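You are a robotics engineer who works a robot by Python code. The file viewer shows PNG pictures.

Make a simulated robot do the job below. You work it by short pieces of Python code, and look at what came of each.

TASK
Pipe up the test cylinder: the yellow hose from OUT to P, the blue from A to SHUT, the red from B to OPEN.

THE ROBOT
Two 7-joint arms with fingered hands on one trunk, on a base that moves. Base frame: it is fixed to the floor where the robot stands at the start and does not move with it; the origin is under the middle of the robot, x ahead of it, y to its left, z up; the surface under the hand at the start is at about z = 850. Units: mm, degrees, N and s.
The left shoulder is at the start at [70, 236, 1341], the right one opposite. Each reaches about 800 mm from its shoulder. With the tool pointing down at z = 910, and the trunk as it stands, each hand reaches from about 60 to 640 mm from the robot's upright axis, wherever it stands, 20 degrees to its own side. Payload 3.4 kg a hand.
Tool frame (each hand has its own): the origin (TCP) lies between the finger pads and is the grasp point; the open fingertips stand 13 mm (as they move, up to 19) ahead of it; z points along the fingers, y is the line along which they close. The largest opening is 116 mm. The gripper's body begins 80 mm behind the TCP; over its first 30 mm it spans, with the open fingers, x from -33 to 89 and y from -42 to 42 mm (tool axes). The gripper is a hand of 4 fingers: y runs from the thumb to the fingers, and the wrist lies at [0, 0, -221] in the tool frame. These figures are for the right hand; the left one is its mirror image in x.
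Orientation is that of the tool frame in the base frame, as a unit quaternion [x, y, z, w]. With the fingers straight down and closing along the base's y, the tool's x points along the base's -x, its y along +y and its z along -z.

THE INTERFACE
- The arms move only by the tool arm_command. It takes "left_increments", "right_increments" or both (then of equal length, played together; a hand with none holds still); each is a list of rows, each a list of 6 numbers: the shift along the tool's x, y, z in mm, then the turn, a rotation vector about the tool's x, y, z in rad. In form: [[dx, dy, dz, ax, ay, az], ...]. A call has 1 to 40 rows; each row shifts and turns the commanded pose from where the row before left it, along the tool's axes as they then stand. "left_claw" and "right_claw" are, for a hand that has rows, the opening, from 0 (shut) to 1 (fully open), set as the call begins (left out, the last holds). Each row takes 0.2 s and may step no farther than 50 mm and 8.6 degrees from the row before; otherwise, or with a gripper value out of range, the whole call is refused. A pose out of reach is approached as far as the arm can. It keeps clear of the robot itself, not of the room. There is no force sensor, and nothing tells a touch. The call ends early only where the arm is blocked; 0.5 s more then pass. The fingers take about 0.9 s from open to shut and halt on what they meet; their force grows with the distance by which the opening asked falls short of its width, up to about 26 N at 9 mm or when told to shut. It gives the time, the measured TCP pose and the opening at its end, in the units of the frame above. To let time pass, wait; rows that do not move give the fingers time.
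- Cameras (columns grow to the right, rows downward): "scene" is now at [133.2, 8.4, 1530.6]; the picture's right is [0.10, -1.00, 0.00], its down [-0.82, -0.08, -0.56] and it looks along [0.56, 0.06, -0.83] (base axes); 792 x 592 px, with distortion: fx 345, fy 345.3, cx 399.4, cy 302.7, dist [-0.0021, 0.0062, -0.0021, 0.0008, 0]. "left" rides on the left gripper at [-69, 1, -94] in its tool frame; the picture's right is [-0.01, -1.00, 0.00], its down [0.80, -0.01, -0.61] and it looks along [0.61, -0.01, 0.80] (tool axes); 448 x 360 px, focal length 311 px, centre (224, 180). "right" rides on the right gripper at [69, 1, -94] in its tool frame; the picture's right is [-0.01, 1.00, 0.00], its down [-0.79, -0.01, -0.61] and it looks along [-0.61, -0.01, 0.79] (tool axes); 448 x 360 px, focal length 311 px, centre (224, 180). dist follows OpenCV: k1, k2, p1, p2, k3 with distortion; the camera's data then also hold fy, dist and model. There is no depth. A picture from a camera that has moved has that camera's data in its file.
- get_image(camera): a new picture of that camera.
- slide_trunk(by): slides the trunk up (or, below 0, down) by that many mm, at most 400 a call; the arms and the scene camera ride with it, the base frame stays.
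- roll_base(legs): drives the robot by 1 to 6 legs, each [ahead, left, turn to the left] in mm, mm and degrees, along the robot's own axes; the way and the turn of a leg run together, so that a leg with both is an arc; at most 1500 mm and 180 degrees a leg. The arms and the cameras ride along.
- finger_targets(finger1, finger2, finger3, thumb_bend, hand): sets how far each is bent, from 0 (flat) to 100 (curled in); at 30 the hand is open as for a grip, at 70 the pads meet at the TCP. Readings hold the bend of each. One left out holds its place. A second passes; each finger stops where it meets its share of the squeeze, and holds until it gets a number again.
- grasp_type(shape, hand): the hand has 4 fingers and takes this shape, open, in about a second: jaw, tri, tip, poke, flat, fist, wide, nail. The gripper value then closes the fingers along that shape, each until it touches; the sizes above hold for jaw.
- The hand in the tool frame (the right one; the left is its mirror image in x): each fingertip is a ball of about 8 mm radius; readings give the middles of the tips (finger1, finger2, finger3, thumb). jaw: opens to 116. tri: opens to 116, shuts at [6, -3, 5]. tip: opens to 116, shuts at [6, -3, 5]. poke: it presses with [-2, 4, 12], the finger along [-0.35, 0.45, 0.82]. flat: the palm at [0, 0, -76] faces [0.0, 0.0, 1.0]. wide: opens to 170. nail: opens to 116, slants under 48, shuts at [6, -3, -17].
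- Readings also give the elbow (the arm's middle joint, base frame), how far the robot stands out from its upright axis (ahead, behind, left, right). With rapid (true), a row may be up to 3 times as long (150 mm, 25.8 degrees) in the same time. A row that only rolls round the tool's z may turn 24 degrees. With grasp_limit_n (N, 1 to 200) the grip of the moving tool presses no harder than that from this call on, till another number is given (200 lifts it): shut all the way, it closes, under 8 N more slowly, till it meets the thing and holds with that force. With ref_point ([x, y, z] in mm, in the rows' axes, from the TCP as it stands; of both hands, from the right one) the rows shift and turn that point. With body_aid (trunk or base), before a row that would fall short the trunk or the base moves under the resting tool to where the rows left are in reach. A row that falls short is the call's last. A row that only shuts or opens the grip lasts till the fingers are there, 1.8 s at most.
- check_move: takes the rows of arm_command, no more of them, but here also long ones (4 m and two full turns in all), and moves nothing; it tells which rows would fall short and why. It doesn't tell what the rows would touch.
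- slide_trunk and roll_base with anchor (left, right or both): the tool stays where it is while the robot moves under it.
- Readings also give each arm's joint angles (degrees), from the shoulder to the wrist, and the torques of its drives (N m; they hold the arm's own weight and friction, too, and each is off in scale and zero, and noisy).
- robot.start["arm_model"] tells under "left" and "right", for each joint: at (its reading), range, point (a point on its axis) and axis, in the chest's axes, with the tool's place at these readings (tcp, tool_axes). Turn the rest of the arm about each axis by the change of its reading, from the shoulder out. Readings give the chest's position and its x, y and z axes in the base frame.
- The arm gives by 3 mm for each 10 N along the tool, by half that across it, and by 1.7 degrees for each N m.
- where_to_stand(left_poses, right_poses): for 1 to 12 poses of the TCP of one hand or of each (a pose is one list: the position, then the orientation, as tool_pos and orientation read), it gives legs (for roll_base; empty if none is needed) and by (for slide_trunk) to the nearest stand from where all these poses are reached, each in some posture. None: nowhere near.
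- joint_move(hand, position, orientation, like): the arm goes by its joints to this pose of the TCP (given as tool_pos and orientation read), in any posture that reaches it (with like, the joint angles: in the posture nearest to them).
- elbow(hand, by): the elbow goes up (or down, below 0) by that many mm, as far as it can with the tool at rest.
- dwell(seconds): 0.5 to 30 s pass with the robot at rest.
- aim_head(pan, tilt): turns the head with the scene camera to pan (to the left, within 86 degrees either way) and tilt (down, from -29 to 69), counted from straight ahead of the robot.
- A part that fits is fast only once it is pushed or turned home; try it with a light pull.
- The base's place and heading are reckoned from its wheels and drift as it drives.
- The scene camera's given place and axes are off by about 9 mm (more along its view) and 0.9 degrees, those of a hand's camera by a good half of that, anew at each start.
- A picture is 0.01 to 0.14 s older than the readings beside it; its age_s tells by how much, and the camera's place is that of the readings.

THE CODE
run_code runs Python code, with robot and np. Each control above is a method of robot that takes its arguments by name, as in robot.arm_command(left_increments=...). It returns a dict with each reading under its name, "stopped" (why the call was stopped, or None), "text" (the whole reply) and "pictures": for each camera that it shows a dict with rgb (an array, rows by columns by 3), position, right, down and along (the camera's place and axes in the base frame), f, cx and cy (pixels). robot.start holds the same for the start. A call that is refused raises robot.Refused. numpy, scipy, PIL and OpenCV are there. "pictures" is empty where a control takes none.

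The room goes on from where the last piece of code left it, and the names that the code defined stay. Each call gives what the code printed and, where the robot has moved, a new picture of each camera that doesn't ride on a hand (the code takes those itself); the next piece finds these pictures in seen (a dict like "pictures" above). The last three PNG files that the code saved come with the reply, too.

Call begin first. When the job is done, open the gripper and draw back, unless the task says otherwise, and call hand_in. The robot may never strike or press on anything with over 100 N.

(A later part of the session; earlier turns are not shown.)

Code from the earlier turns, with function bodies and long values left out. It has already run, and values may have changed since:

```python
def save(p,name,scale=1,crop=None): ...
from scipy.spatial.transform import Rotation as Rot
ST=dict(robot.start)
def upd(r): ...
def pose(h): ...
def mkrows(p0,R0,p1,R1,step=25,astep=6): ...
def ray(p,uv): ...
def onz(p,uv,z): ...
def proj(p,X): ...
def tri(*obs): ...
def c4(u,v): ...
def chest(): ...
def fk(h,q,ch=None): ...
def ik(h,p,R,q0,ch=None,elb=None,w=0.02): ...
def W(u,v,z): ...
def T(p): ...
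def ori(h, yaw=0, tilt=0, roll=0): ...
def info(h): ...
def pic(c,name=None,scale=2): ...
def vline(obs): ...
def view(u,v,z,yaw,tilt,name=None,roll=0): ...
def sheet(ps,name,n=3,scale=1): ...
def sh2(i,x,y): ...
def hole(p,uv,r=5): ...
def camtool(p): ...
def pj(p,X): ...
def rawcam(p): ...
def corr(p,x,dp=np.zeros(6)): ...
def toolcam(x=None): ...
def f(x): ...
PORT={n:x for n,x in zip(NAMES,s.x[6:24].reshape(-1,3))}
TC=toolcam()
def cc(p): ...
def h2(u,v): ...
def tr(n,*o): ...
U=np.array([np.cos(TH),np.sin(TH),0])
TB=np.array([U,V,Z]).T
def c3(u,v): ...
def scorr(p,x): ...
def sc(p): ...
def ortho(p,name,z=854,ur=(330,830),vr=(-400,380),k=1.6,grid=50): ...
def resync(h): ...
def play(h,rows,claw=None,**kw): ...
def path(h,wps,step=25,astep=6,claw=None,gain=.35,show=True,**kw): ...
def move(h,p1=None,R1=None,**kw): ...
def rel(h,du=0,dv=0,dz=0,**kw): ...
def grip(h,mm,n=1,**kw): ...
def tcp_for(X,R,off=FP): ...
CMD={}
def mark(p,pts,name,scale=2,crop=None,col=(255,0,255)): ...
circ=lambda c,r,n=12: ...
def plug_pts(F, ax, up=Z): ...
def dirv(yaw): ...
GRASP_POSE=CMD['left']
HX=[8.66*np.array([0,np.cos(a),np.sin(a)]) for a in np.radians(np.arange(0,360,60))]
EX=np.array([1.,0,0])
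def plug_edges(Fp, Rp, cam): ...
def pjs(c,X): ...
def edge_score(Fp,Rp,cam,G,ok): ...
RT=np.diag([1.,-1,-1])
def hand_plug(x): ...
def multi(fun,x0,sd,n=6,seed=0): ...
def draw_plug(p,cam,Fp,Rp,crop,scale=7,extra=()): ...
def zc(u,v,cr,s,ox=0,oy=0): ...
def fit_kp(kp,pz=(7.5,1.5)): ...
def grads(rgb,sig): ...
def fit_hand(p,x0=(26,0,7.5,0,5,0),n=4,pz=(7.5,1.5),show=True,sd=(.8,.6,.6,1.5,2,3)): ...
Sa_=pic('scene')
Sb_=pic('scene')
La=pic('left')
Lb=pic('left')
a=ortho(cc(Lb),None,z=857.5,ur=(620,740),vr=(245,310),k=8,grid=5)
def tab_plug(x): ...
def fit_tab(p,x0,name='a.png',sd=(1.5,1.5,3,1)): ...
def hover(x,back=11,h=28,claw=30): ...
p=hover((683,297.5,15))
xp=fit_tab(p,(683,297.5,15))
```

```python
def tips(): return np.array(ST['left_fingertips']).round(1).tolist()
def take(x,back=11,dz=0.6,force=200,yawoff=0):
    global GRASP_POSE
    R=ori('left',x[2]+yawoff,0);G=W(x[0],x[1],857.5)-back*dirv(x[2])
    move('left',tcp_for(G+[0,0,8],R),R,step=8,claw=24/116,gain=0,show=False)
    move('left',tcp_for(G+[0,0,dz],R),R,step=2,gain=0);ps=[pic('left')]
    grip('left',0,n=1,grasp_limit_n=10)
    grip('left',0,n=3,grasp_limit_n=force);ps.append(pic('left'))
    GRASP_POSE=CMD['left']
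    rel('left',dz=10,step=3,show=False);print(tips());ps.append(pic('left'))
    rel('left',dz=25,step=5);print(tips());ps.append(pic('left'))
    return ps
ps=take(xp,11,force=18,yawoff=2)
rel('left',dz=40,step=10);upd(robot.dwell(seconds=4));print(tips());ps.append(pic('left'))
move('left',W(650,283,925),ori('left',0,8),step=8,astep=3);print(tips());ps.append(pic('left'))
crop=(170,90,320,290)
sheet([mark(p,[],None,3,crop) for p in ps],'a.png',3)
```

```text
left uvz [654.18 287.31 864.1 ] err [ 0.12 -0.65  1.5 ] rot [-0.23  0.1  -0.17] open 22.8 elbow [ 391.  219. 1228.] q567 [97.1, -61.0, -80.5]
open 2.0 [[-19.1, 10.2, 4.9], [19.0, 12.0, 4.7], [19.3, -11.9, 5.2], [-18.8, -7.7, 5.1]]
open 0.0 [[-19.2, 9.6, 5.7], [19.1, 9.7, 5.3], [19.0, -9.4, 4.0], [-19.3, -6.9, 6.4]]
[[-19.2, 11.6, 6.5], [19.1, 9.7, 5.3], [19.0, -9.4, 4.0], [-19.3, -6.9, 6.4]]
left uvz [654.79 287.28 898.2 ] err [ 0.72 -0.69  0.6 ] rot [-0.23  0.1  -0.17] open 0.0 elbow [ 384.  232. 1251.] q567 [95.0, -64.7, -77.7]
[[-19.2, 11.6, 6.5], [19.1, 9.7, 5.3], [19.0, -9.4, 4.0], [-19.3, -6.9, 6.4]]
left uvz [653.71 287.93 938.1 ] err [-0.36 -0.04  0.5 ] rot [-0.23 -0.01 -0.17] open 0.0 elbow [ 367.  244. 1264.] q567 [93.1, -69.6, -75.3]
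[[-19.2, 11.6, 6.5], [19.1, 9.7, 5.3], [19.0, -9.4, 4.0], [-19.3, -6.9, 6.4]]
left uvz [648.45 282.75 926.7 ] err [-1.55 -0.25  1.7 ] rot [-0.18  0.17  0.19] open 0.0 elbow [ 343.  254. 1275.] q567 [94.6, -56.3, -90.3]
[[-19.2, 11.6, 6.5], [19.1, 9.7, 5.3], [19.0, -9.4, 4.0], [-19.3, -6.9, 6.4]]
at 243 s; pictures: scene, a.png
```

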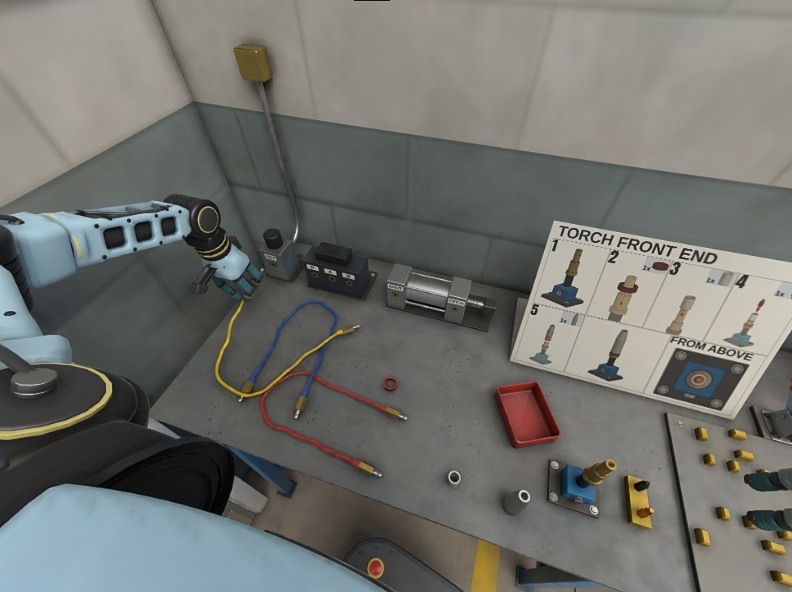

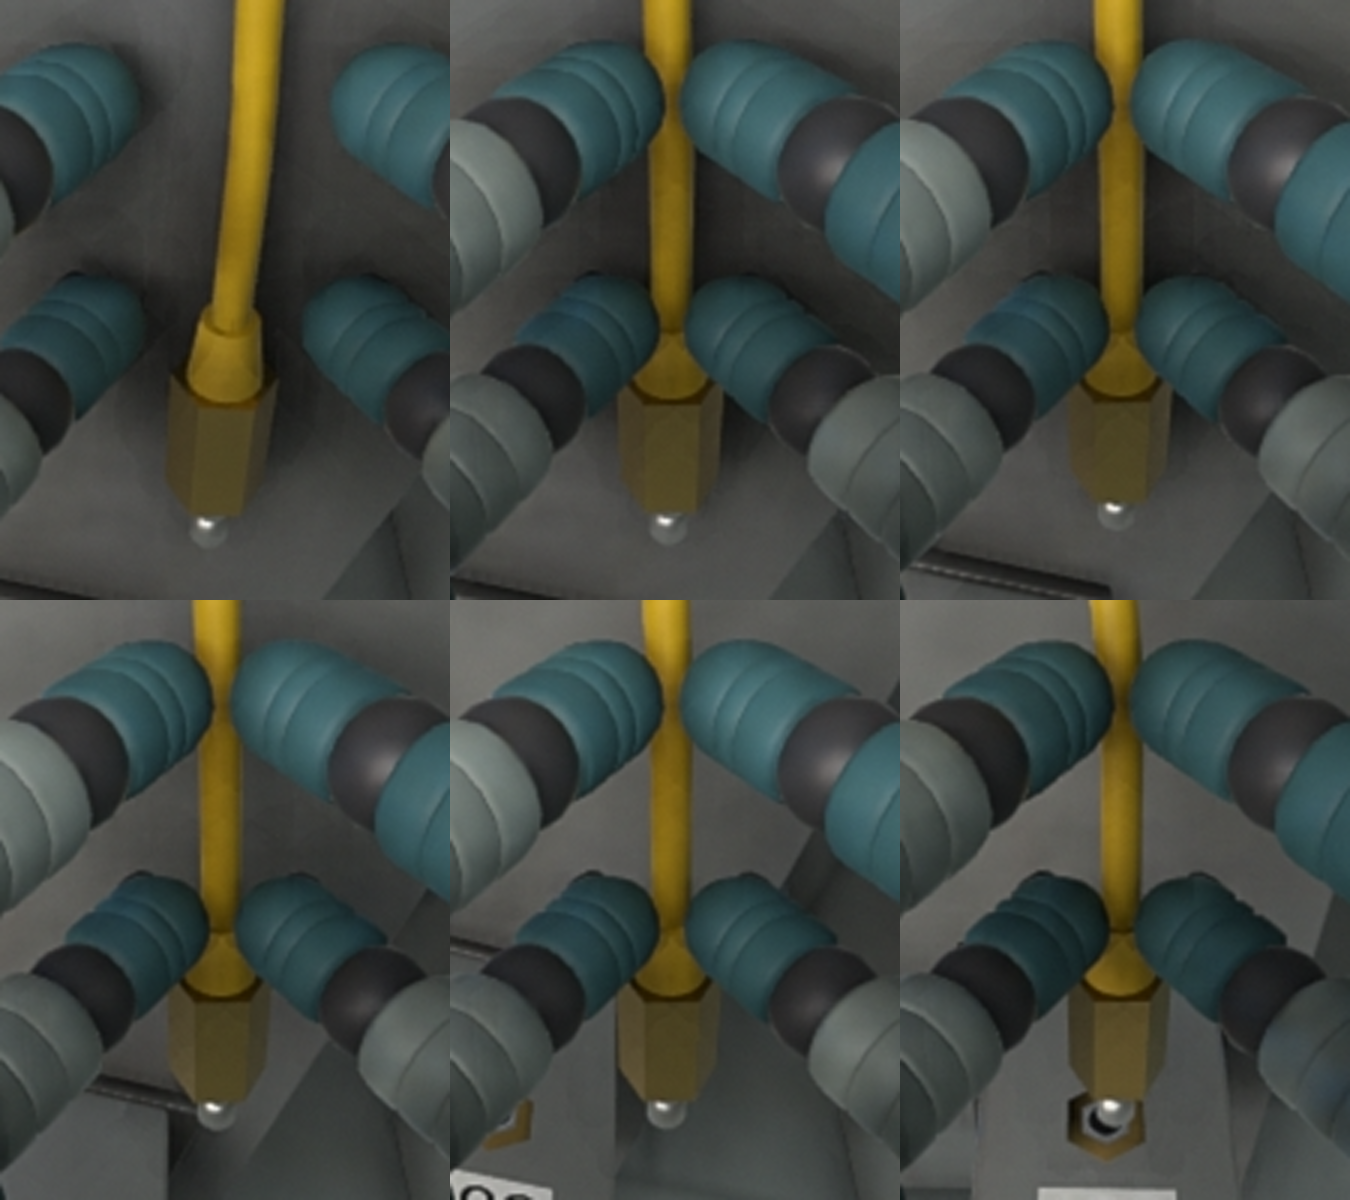

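```python
xa=fit_hand(ps[0],(30,0,7.5,-2,0,0))
xb=fit_hand(ps[1],(30,0,7.5,0,0,0))
xc=fit_hand(ps[-1],(29.5,0,8.5,0,6,0),pz=(8.5,1))
cr=(205,195,285,295)
save(np.hstack([draw_plug(ps[-1],TC,*hand_plug(xc),cr,8),mark(ps[-1],[],None,8,cr)]),'a.png')
```

```text
-149.9 [29.13 -0.44  7.31 -2.16 -2.48 -0.11] tip [71.06  1.14  5.49]
-149.9 [30.86 -0.38  7.69 -1.89 -1.05 -0.02] tip [72.83  1.    6.91]
-147.9 [31.13  0.2   8.54  1.74 -1.02  0.32] tip [73.1  -1.08  7.79]
-147.9 [30.66  0.25  8.11  1.78 -0.88  0.15] tip [72.63 -1.05  7.46]
-169.9 [28.46  0.21  8.79  0.76  1.32  0.41] tip [70.44 -0.35  9.76]
-169.9 [30.38  0.43  9.16  1.53  3.19 -0.71] tip [72.3  -0.68 11.5 ]
at 243 s; pictures: a.png
```

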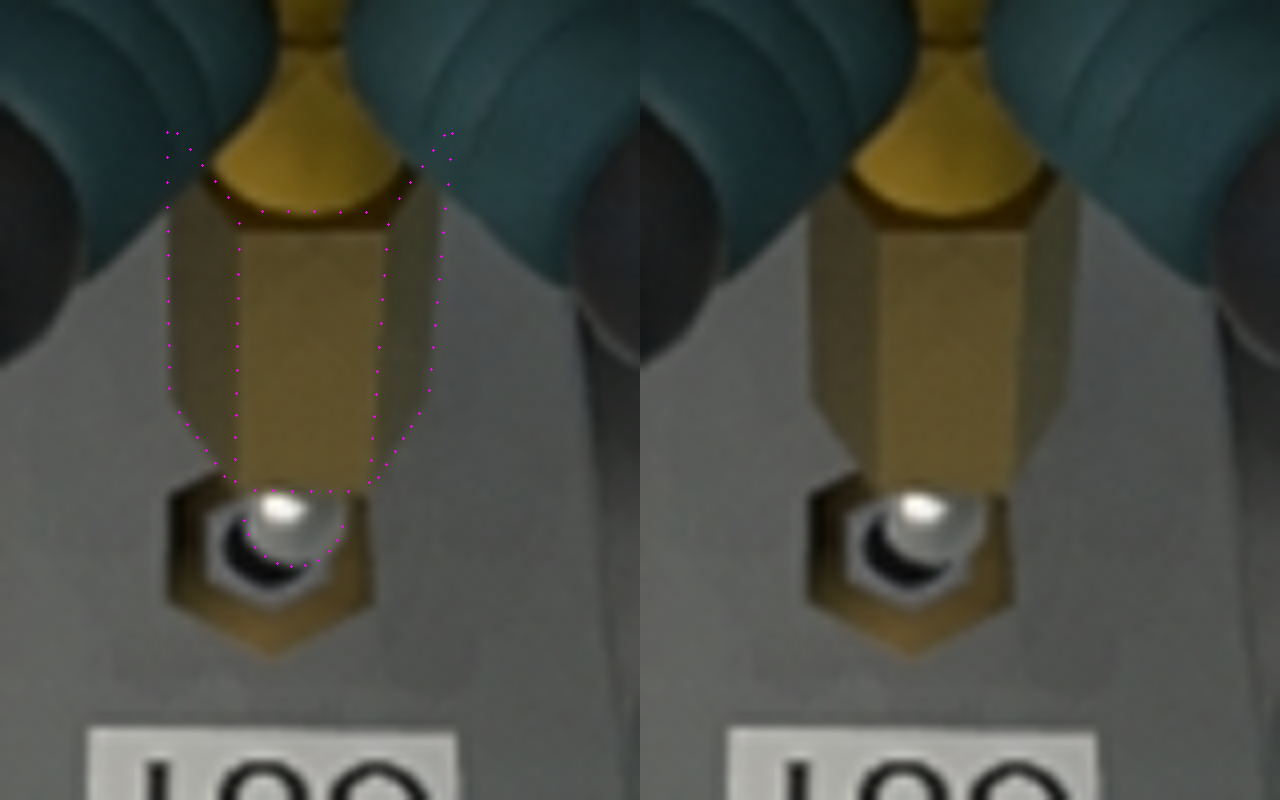

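```python
def plug_edges(Fp,Rp,cam):
    o=Rp.T@(cam['position']-Fp);E=[]
    vis=[((HX[i]+HX[(i+1)%6])/15)@(o-(HX[i]+HX[(i+1)%6])/2)>0 for i in range(6)]
    for i in range(6):
        a,b=HX[i],HX[(i+1)%6]
        if vis[i] or vis[i-1]: E.append((a-1*EX,a-25*EX,10,1. if vis[i]!=vis[i-1] else .8))
        if vis[i]:
            E.append((a*.85+b*.15,a*.15+b*.85,6,1.5));E.append((a*.85+b*.15-26*EX,a*.15+b*.85-26*EX,6,1.5 if i==1 else .6))
    P=[];Tn=[];w=[]
    for a,b,n,ww in E:
        for t in np.linspace(0,1,n):P.append(a+(b-a)*t);Tn.append(b-a);w.append(ww)
    c=12.5*EX;d=(c-o)/np.linalg.norm(c-o);e1=EX-d*(EX@d);e1/=np.linalg.norm(e1);e2=np.cross(d,e1)
    for a in np.radians(np.linspace(-80,80,11)):
        P.append(c+3.5*(np.cos(a)*e1+np.sin(a)*e2));Tn.append(-np.sin(a)*e1+np.cos(a)*e2);w.append(1.)
    a0=np.arctan2(o[2],o[1])
    for a in a0+np.radians(np.linspace(-50,50,9)):
        P.append(np.array([-26,RREL*np.cos(a),RREL*np.sin(a)]));Tn.append(np.array([0,-np.sin(a),np.cos(a)]));w.append(1.)
    P=np.array(P)@Rp.T+Fp;Tn=np.array(Tn)@Rp.T
    return P,Tn/np.linalg.norm(Tn,axis=1,keepdims=True),np.array(w)
RREL=6.1
xa=fit_hand(ps[0],(30,0,7.5,-2,0,0))
xb=fit_hand(ps[1],(30,0,7.5,0,0,0))
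for z in(7.5,8.5,9.5): xc_=fit_hand(ps[-1],(30,0,z,0,4,0),pz=(z,.3))
xc=fit_hand(ps[-1],(30,0,8.8,0,4,0),pz=(8.8,1))
save(np.hstack([draw_plug(ps[0],TC,*hand_plug(xa),cr,8),draw_plug(ps[-1],TC,*hand_plug(xc),cr,8)]),'a.png')
```

```text
-175.3 [30.92 -0.37  7.76 -1.87 -1.12  0.08] tip [72.89  1.    6.94]
-175.3 [30.78 -0.37  7.63 -1.87 -1.06  0.13] tip [72.75  1.    6.86]
-175.4 [30.88  0.3   8.34  1.89 -0.96  0.23] tip [72.86 -1.09  7.64]
-175.4 [30.8   0.3   8.26  1.88 -0.92  0.19] tip [72.77 -1.08  7.59]
-199.6 [28.58  0.56  7.59  1.49  3.55 -0.38] tip [70.49 -0.53 10.19]
-199.6 [28.57  0.57  7.58  1.5   3.55 -0.46] tip [70.48 -0.53 10.18]
-200.3 [29.6   0.49  8.55  1.51  3.25 -0.47] tip [71.52 -0.62 10.93]
-200.3 [29.62  0.48  8.58  1.5   3.21 -0.45] tip [71.54 -0.62 10.93]
-200.8 [30.66  0.41  9.54  1.53  2.94 -0.74] tip [72.59 -0.7  11.7 ]
-200.8 [30.65  0.41  9.53  1.53  2.94 -0.73] tip [72.58 -0.71 11.69]
-200.6 [30.49  0.41  9.38  1.51  3.   -0.72] tip [72.42 -0.69 11.57]
-200.6 [30.51  0.41  9.4   1.5   2.98 -0.7 ] tip [72.44 -0.69 11.59]
at 243 s; pictures: a.png
```

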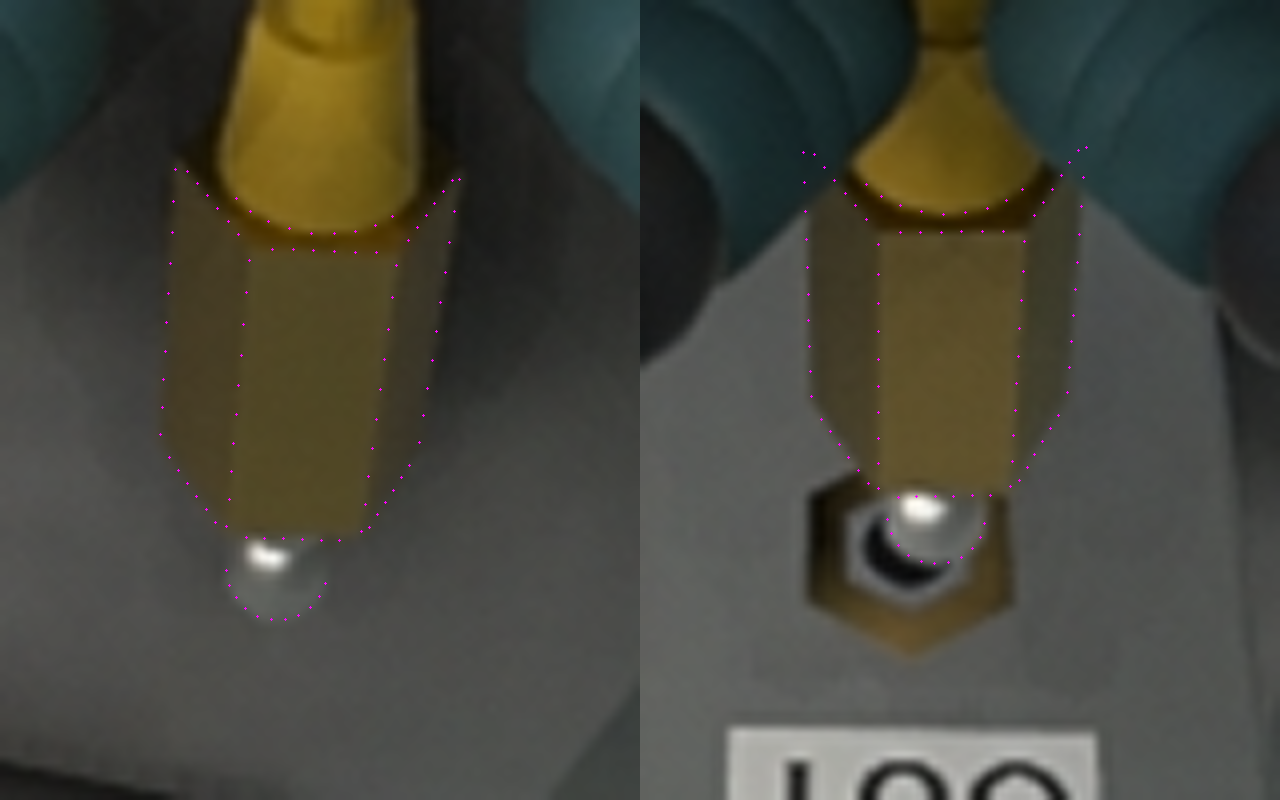

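```python
UF=758.4
def tip_of(x):
    F,R=hand_plug(x);return F+16*R[:,0]
def aim(x,name,gap,dv=0,dz=0,roll=0,bias=1.0):
    # tool pose that puts the plug (pose x in hand) on the port's axis
    Rp=RT@Rot.from_euler('ZY',[x[3],x[4]+bias],degrees=True).as_matrix()
    R=TB@Rot.from_euler('x',roll,degrees=True).as_matrix()@Rp.T
    return PORT[name]+W(-gap,dv,dz)-R@tip_of(x),R
def toolpose_from(c):
    C=np.array([c['right'],c['down'],c['along']]).T;Ct=np.array([TC['right'],TC['down'],TC['along']]).T
    R=C@Ct.T;return c['position']-R@TC['position'],R
def look(name,x0,pz=None,holeuv=None,out='a.png',px=None):
    p=pic('left');c=cc(p)
    x=fit_hand(p,x0,n=2,pz=(x0[2],.4) if pz is None else pz,show=False)
    tp,tR=toolpose_from(c);F,Rp=hand_plug(x);tip=tp+tR@tip_of(x);ax=T(tR@Rp[:,0])
    uv=pj(c,PORT[name]);h,a,_=hole(p,uv if holeuv is None else holeuv)
    o,d=ray(c,h);H=o+d*(UF-o@U)/(d@U)
    print('plug',x,'| yaw %.1f pitchdown %.1f'%(np.degrees(np.arctan2(ax[1],ax[0])),-np.degrees(np.arcsin(ax[2]))+1))
    print('tip',T(tip),'hole seen',T(H),'area %.0f'%a,'hole-tip',T(H-tip),'port-tip',T(PORT[name]-tip),'tips',tips())
    im=np.hstack([draw_plug(p,TC,F,Rp,(205,195,285,305),7,extra=[h,uv]),mark(p,[],None,7,(205,195,285,305))])
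    if out: save(im,out)
    return x,T(H-tip),p
move('left',*aim(xc,'OUT',20),step=8,astep=3)
move('left',*aim(xc,'OUT',9),step=4,astep=3,gain=0)
xc,e,p=look('OUT',xc)
```

```text
left uvz [667.95 282.91 912.2 ] err [ 2.81 -0.96  0.52] rot [-0.01  0.07 -0.28] open 0.0 elbow [ 371.  236. 1252.] q567 [93.7, -62.2, -95.5]
left uvz [676.87 282.46 911.4 ] err [ 0.72 -1.42 -0.28] rot [ 0.1   0.06 -0.28] open 0.0 elbow [ 382.  230. 1249.] q567 [93.2, -63.2, -96.6]
plug [30.43  0.39  9.47  1.5   3.42 -0.58] | yaw -0.3 pitchdown 0.5
tip [749.16 280.96 904.68] hole seen [758.4  283.17 905.34] area 92 hole-tip [9.24 2.22 0.66] port-tip [9.02 1.71 0.51] tips [[-19.2, 11.6, 6.5], [19.1, 9.7, 5.3], [19.0, -9.4, 4.0], [-19.3, -6.9, 6.4]]
at 245 s; pictures: scene, a.png
```

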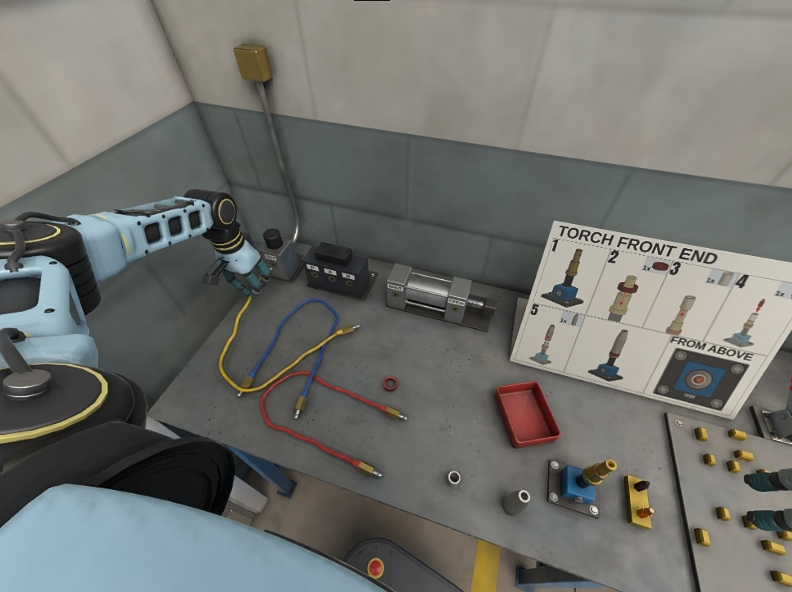

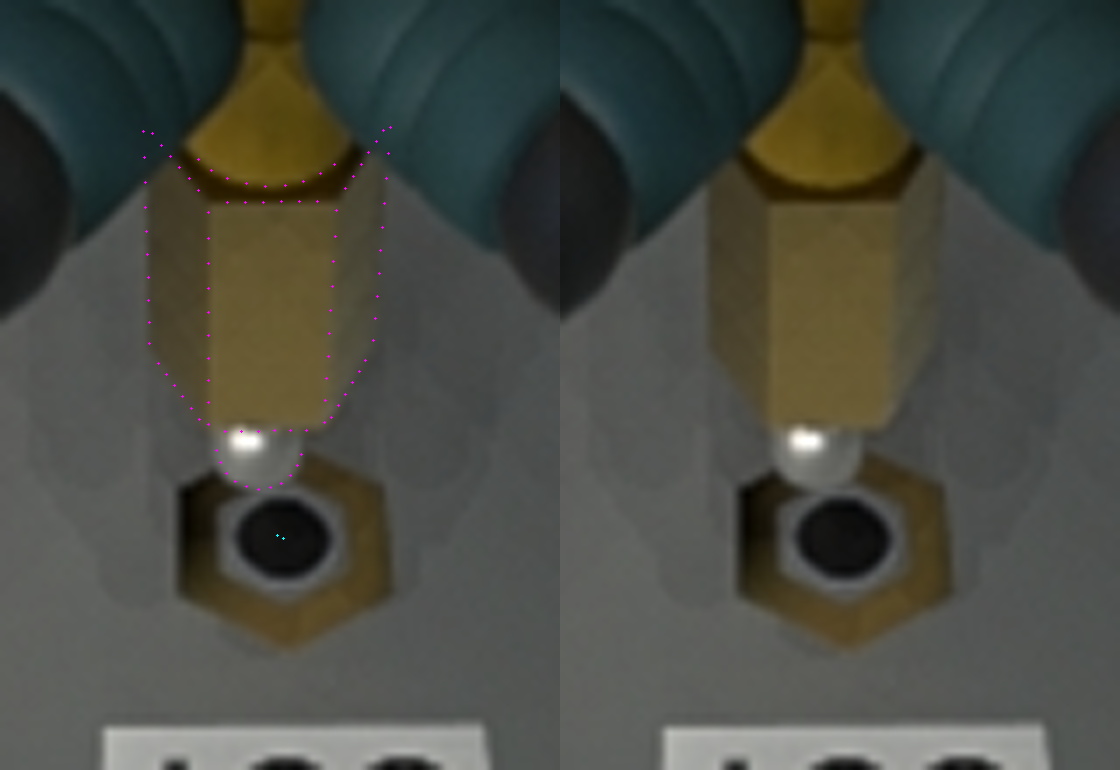

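```python
rel('left',du=1,dv=2.2,dz=0.6,step=2)
xc,e,p=look('OUT',xc)
if abs(e[1])>.5: rel('left',dv=e[1])
def steps(dus,x,dv=0,dz=0,out='b.png'):
    ims=[];global LASTP
    for du in dus:
        rel('left',du=du,dv=dv,dz=dz,step=1.5,show=False)
        p=pic('left');x=fit_hand(p,x,n=1,pz=(x[2],.4),show=False);LASTP=p
        tp,tR=toolpose_from(cc(p))
        print('cmd u %.1f'%T(CMD['left'][0])[0],'tcp',T(tp),'plug',x,'tip',T(tp+tR@tip_of(x)),'tq',ST['left_joint torques'])
        ims.append(mark(p,[],None,4,(205,195,285,305)))
    sheet(ims,out,4);return x
xc=steps([4,3,3,3],xc)
```

```text
left uvz [676.58 284.37 912.5 ] err [-0.57 -1.71  0.22] rot [ 0.09 -0.05 -0.28] open 0.0 elbow [ 382.  229. 1248.] q567 [93.2, -63.4, -97.1]
plug [30.58  0.38  9.59  1.5   3.46 -0.8 ] | yaw -0.3 pitchdown 0.4
tip [750.17 282.72 905.18] hole seen [758.4  282.79 905.15] area 89 hole-tip [ 8.23  0.06 -0.03] port-tip [ 8.02 -0.06  0.01] tips [[-19.2, 11.6, 6.5], [19.1, 9.7, 5.3], [19.0, -9.4, 4.0], [-19.3, -6.9, 6.4]]
cmd u 681.1 tcp [682.28 283.97 911.52] plug [30.68  0.43  9.71  1.57  3.28 -1.64] tip [755.53 282.41 904.49] tq [7.56, 6.34, 4.23, -0.29, -0.22, 0.14, 0.21]
cmd u 684.1 tcp [684.63 284.55 910.47] plug [30.5   0.53  9.86  1.72  3.58 -2.06] tip [757.69 283.05 902.87] tq [8.11, 5.65, 4.12, -0.12, -0.11, 0.11, 0.16]
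cmd u 687.1 tcp [686.25 285.4  912.65] plug [30.4   0.46  9.96  1.65  3.85 -1.96] tip [759.24 283.93 904.79] tq [7.7, 5.31, 4.26, -0.18, -0.18, 0.11, 0.18]
cmd u 690.1 tcp [689.44 284.76 910.29] plug [30.75  0.33  9.96  2.24  2.84 -1.26] tip [762.78 283.78 903.31] tq [7.57, 5.38, 4.31, -0.44, -0.12, 0.27, 0.25]
at 249 s; pictures: scene, a.png, b.png
```

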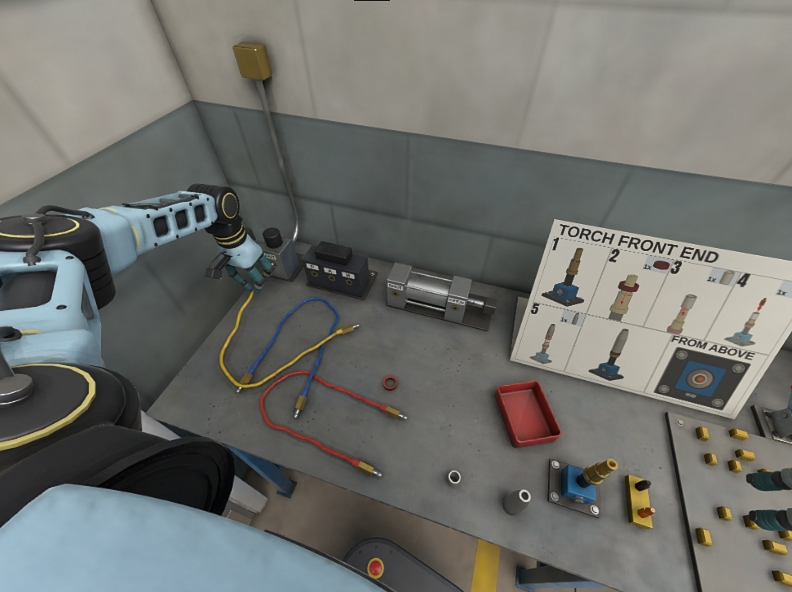

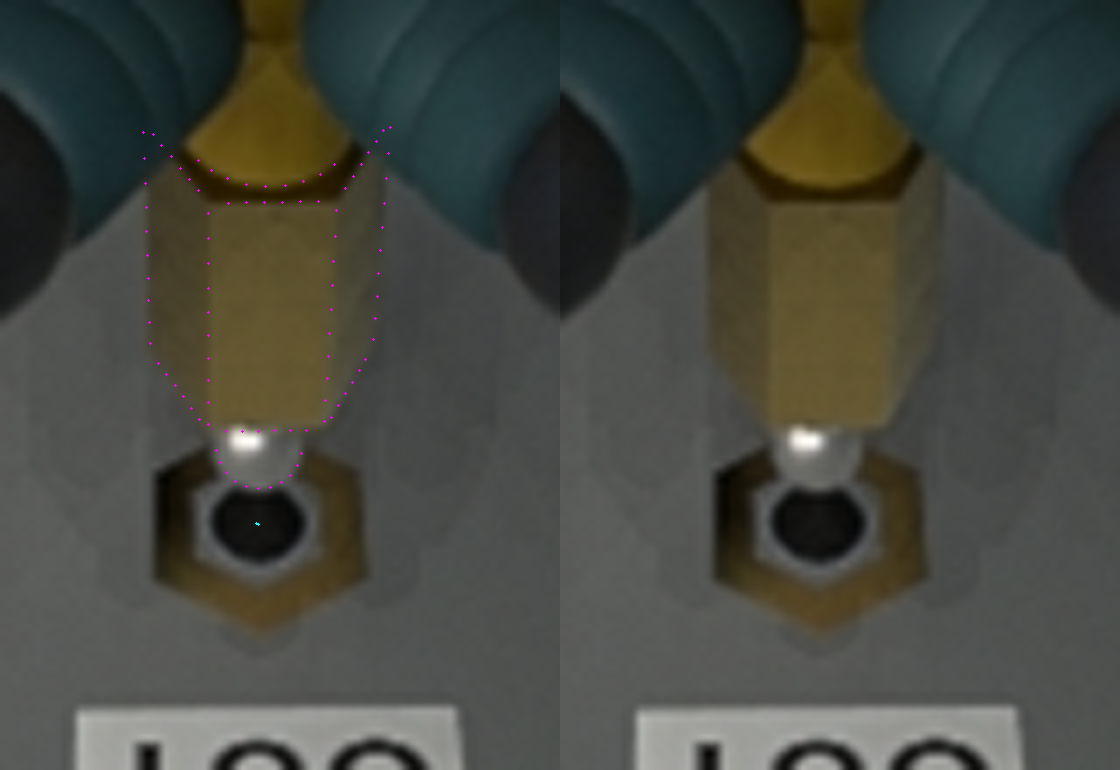

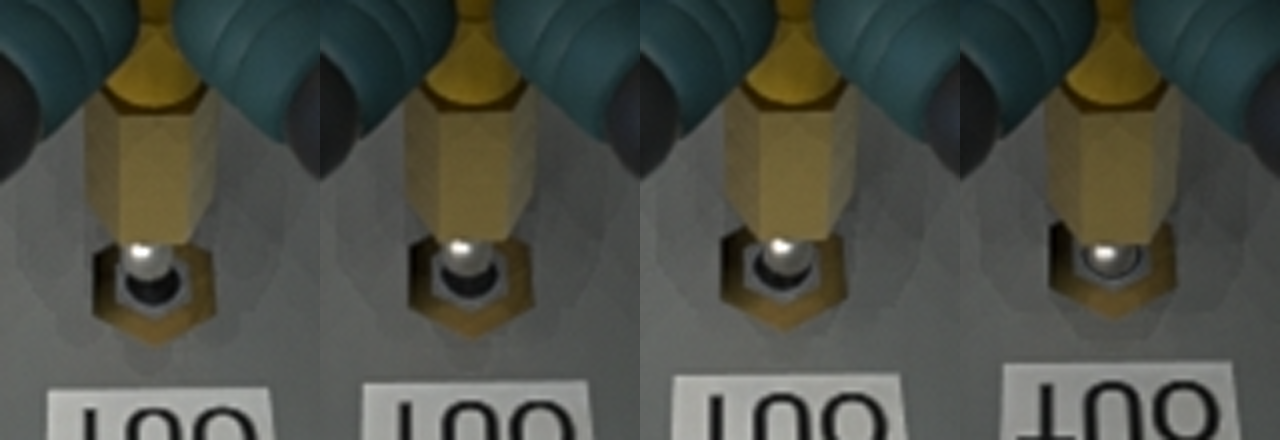

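```python
xc=steps([3,3,3,3],xc);print(tips())
save(LASTP,'a.png',2)
```

```text
cmd u 693.1 tcp [691.96 285.53 911.52] plug [30.55  0.6  10.1   1.04  2.05 -1.97] tip [765.06 283.43 904.76] tq [9.88, 4.33, 5.33, -0.25, -0.13, 1.03, 0.27]
cmd u 696.1 tcp [695.53 283.63 912.29] plug [30.37  0.33 10.1   2.52  3.26 -1.28] tip [768.47 282.88 904.66] tq [9.7, 5.16, 5.23, 0.23, -0.09, 1.09, 0.23]
cmd u 699.1 tcp [696.58 284.62 911.57] plug [30.25  0.41 10.12  0.62  3.12 -1.19] tip [769.39 282.54 903.95] tq [11.18, 4.41, 5.76, 0.38, -0.04, 1.56, 0.17]
cmd u 702.1 tcp [698.15 285.29 912.61] plug [29.66  0.38 10.19  0.6   3.45 -1.24] tip [770.36 283.15 904.51] tq [12.17, 3.17, 6.26, 0.29, 0.12, 2.31, 0.17]
[[-19.2, 11.6, 6.5], [19.1, 9.7, 5.3], [19.0, -9.4, 4.0], [-19.3, -6.9, 6.4]]
at 253 s; pictures: scene, b.png, a.png
```

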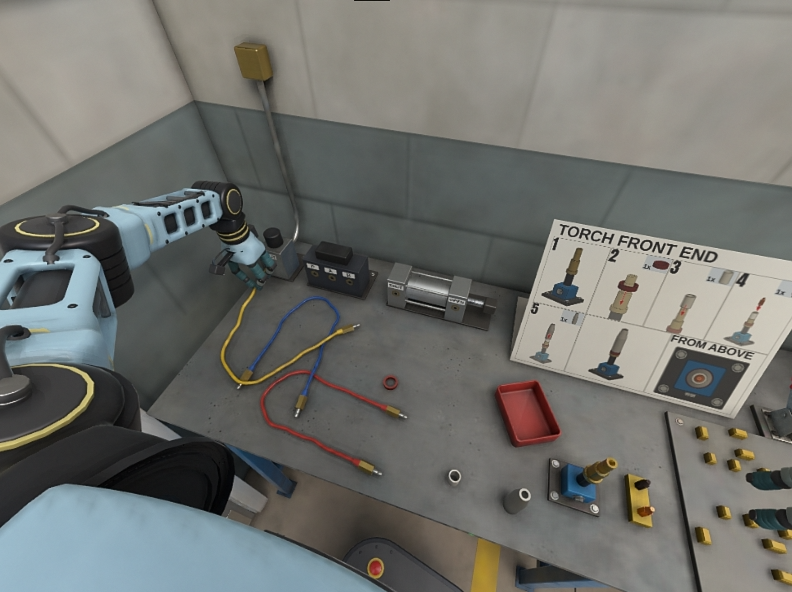

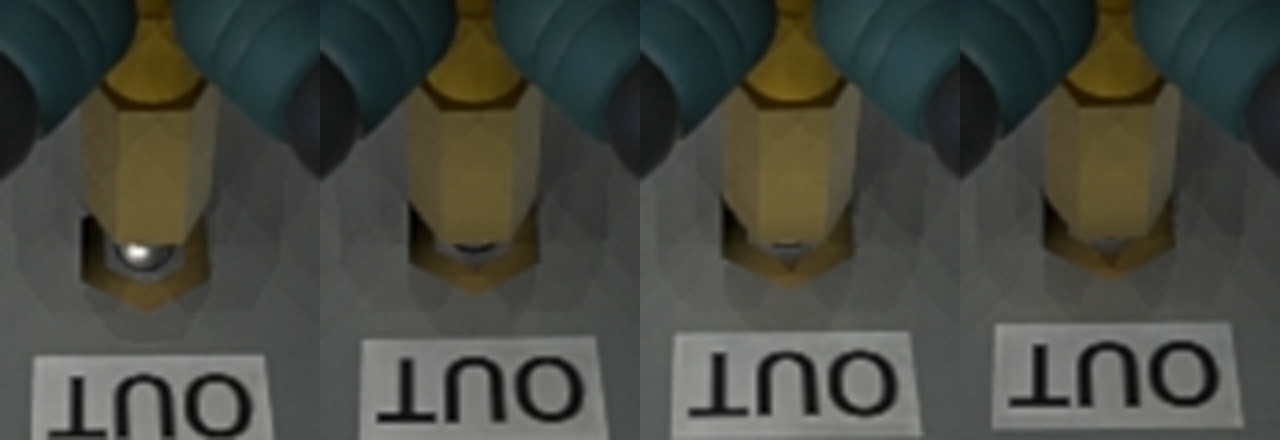

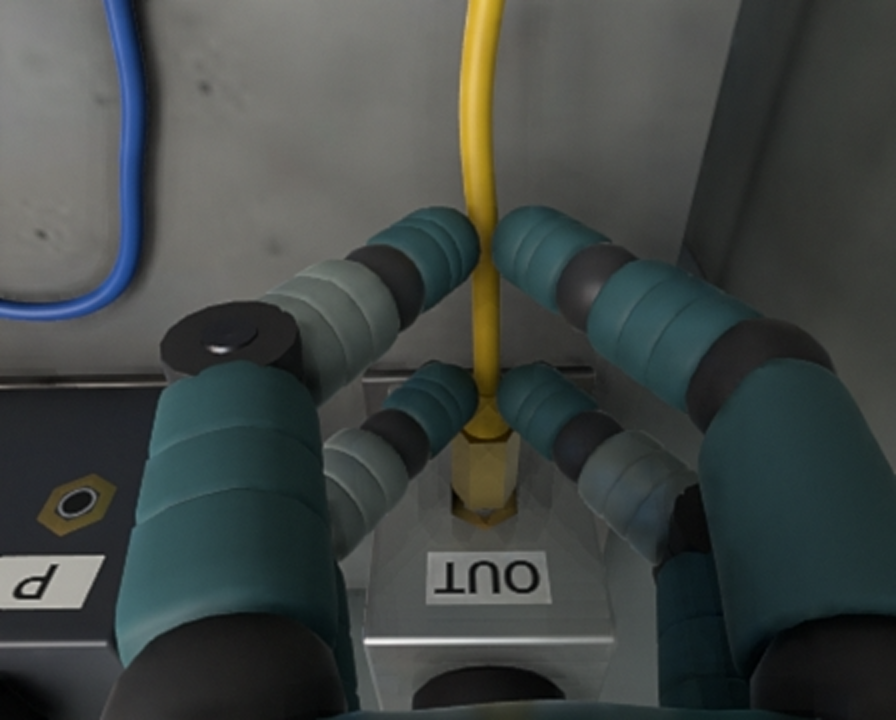

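```python
grip('left',0,n=2,grasp_limit_n=200)
xc=steps([2,2,2,2],xc);print(tips())
```

```text
open 0.0 [[-19.2, 11.6, 6.5], [19.1, 9.7, 5.3], [19.0, -9.4, 4.0], [-19.3, -6.9, 6.4]]
cmd u 704.1 tcp [698.05 285.73 912.23] plug [29.56  0.48 10.32  0.69  2.43 -1.94] tip [770.17 283.6  904.76] tq [12.18, 2.51, 6.85, 0.61, 0.25, 2.82, 0.2]
cmd u 706.1 tcp [699.53 284.73 912.5 ] plug [29.27  0.54 10.45  1.17  2.14 -1.24] tip [771.35 282.85 905.  ] tq [14.11, 2.04, 7.55, 0.64, 0.28, 3.19, 0.16]
cmd u 708.1 tcp [701.36 286.02 912.31] plug [28.77  0.53 10.57  0.67  2.01 -1.44] tip [772.68 283.88 904.71] tq [14.61, 1.78, 7.79, 0.54, 0.4, 3.75, 0.14]
cmd u 710.1 tcp [704.8  285.25 911.87] plug [28.51  0.49 10.5   1.24  3.89 -0.8 ] tip [775.9  283.51 903.11] tq [13.46, 2.37, 6.5, 0.58, 0.23, 3.04, 0.18]
[[-19.5, 11.6, 6.3], [19.1, 9.7, 5.3], [19.0, -9.4, 4.0], [-20.2, -6.1, 6.1]]
at 256 s; pictures: scene, b.png
```

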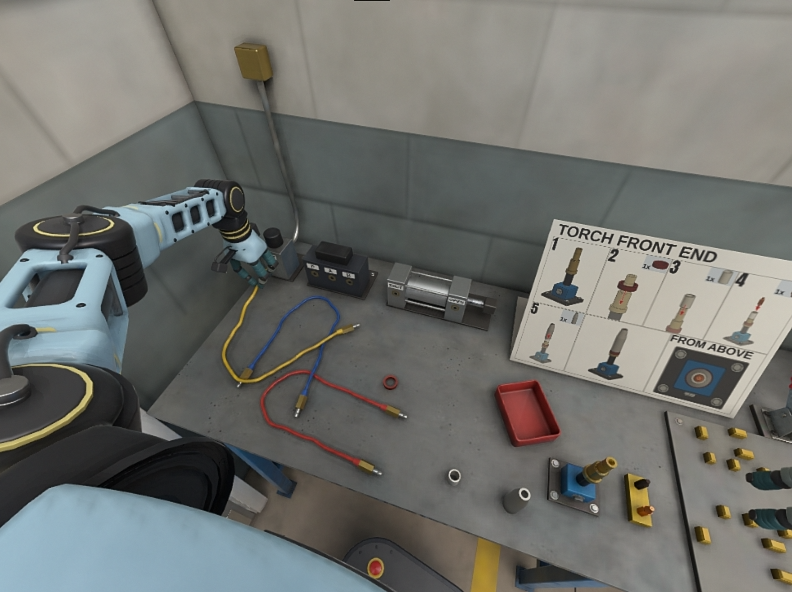

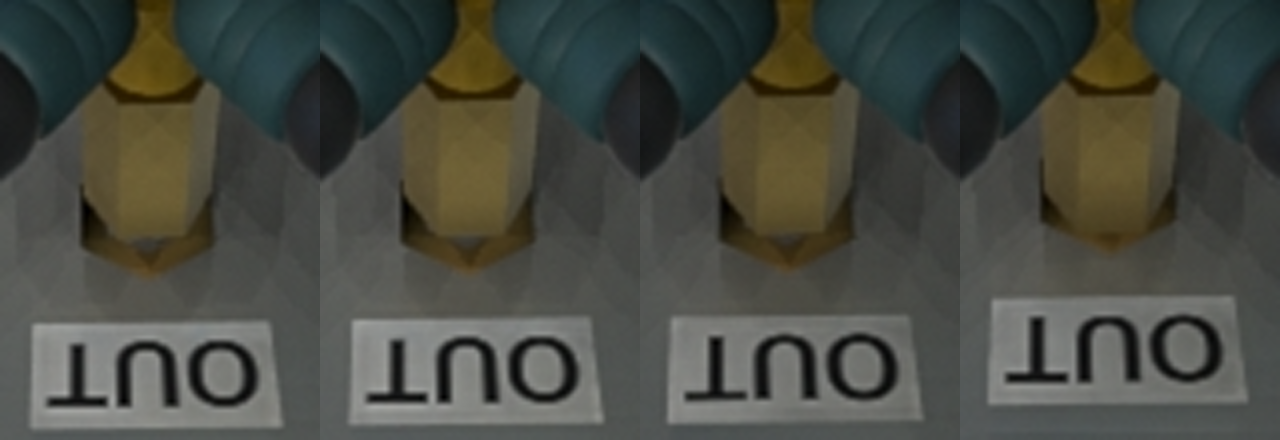

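```python
xc=steps([2,-6,-3,-2],xc);print(tips())
```

```text
cmd u 712.1 tcp [705.09 285.42 912.01] plug [28.05  0.78 10.5   1.44  3.98 -2.31] tip [775.71 283.6  903.04] tq [14.64, 1.42, 7.07, 0.81, 0.39, 3.69, 0.19]
cmd u 706.1 tcp [704.62 285.08 912.32] plug [28.29  0.61 10.48  1.81  4.88 -1.06] tip [775.5  283.63 902.89] tq [12.03, 3.72, 6.09, 0.62, 0.12, 2.05, 0.28]
cmd u 703.1 tcp [703.46 285.63 912.95] plug [28.55  0.71 10.43  2.08  4.63 -1.68] tip [774.62 284.32 903.99] tq [8.37, 4.91, 4.46, 0.13, -0.04, 0.87, 0.24]
cmd u 701.1 tcp [703.37 284.21 911.82] plug [29.2   0.3  10.39  2.37  4.13 -1.69] tip [775.2  283.39 903.5 ] tq [5.81, 5.67, 3.03, 0.18, 0.0, -0.58, 0.21]
[[-19.5, 10.4, 5.9], [19.1, 9.7, 5.3], [19.0, -9.4, 4.0], [-20.2, -6.1, 6.1]]
at 259 s; pictures: scene, b.png
```

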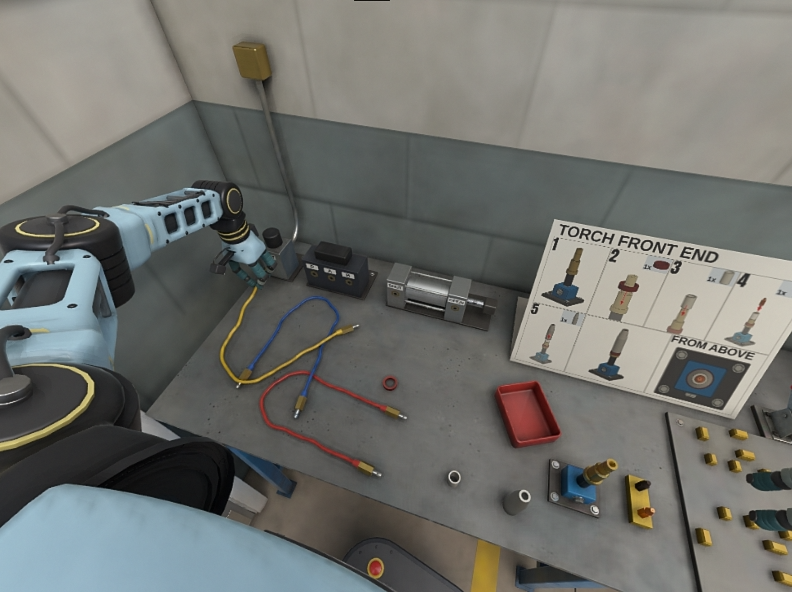

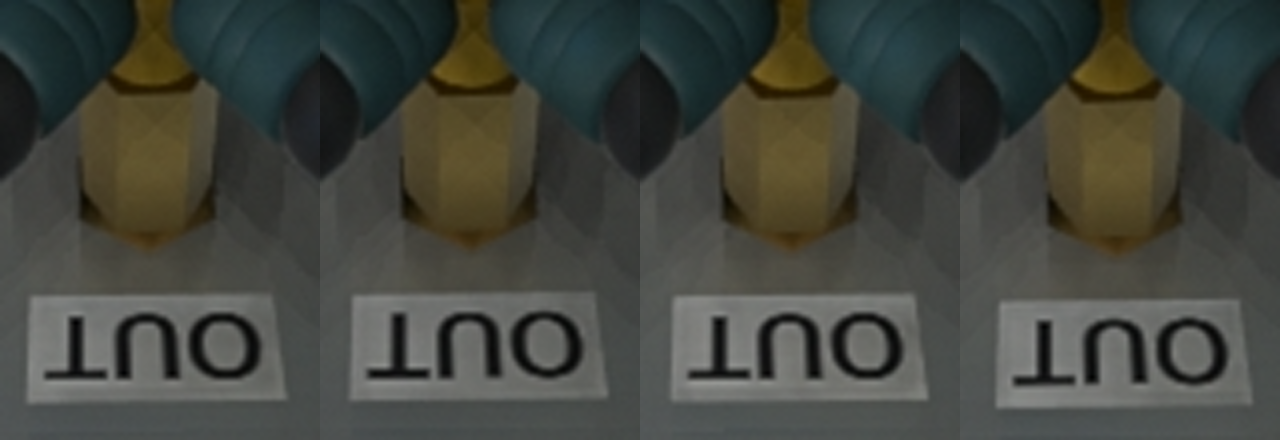

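```python
xc=steps([-1.5,-1.5,5.5],xc);print(tips())
```

```text
cmd u 699.6 tcp [703.1  284.05 912.04] plug [29.27  0.24 10.43  2.35  4.   -1.24] tip [775.02 283.33 903.88] tq [6.26, 5.93, 2.66, 0.34, -0.14, -0.83, 0.21]
cmd u 698.1 tcp [701.93 283.51 911.42] plug [29.74  0.06 10.41  2.26  4.28 -0.52] tip [774.36 283.02 903.37] tq [3.73, 6.4, 1.51, 0.08, -0.17, -1.69, 0.23]
cmd u 703.6 tcp [702.87 284.52 912.55] plug [28.82  0.67 10.28  2.02  4.07 -1.43] tip [774.29 283.13 904.2 ] tq [8.06, 5.27, 3.82, -0.13, -0.36, 0.31, 0.18]
[[-19.5, 10.4, 5.9], [19.4, 9.0, 5.0], [19.2, -7.2, 5.8], [-19.1, -6.4, 6.1]]
at 261 s; pictures: scene, b.png
```

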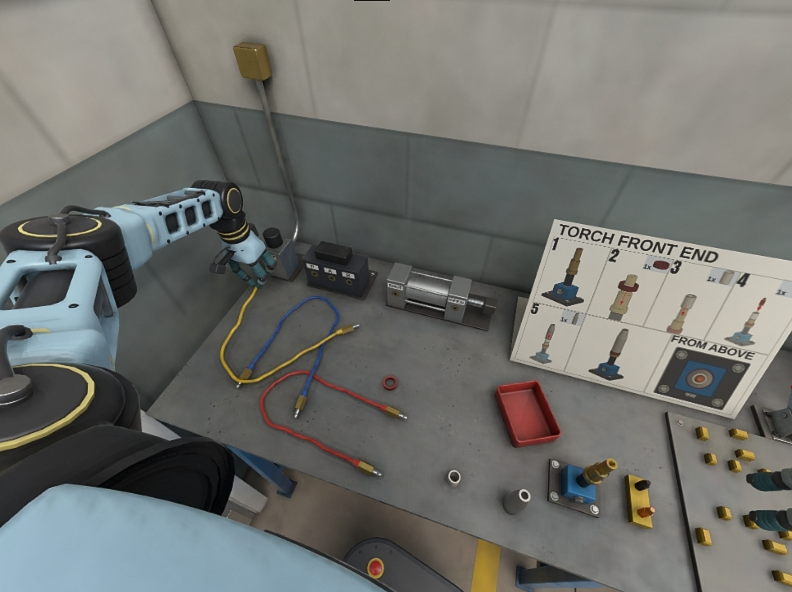

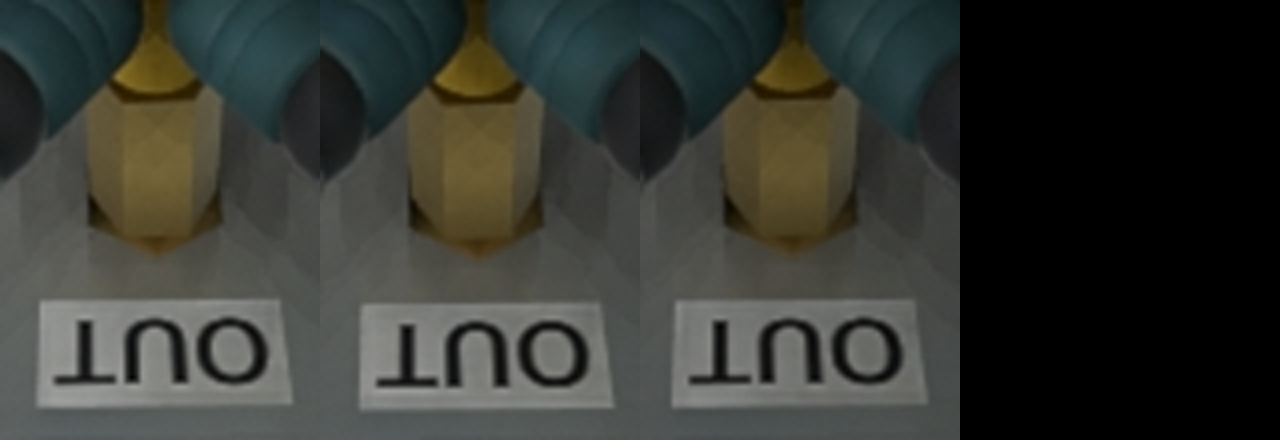

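```python
grip('left',30,n=1)
rel('left',du=-12,dz=40,step=8);Lo=pic('left')
move('left',W(640,270,1060),ori('left',0,10))
S=pic('scene');ortho(sc(S),'a.png');save(Lo,'b.png',2)
```

```text
open 30.4 [[-18.8, 23.4, 5.4], [19.2, 22.7, 4.6], [19.0, -23.6, 4.1], [-18.8, -23.0, 4.8]]
left uvz [690.87 284.15 951.6 ] err [-0.77 -1.93 -0.68] rot [ 0.1   0.06 -0.28] open 30.2 elbow [ 384.  232. 1261.] q567 [92.8, -68.8, -96.6]
left uvz [ 640.39  269.59 1059.7 ] err [ 0.39 -0.41 -0.3 ] rot [ 0.16 -0.18 -0.11] open 30.2 elbow [ 296.  271. 1310.] q567 [91.6, -73.6, -84.3]
at 266 s; pictures: scene, a.png, b.png
```

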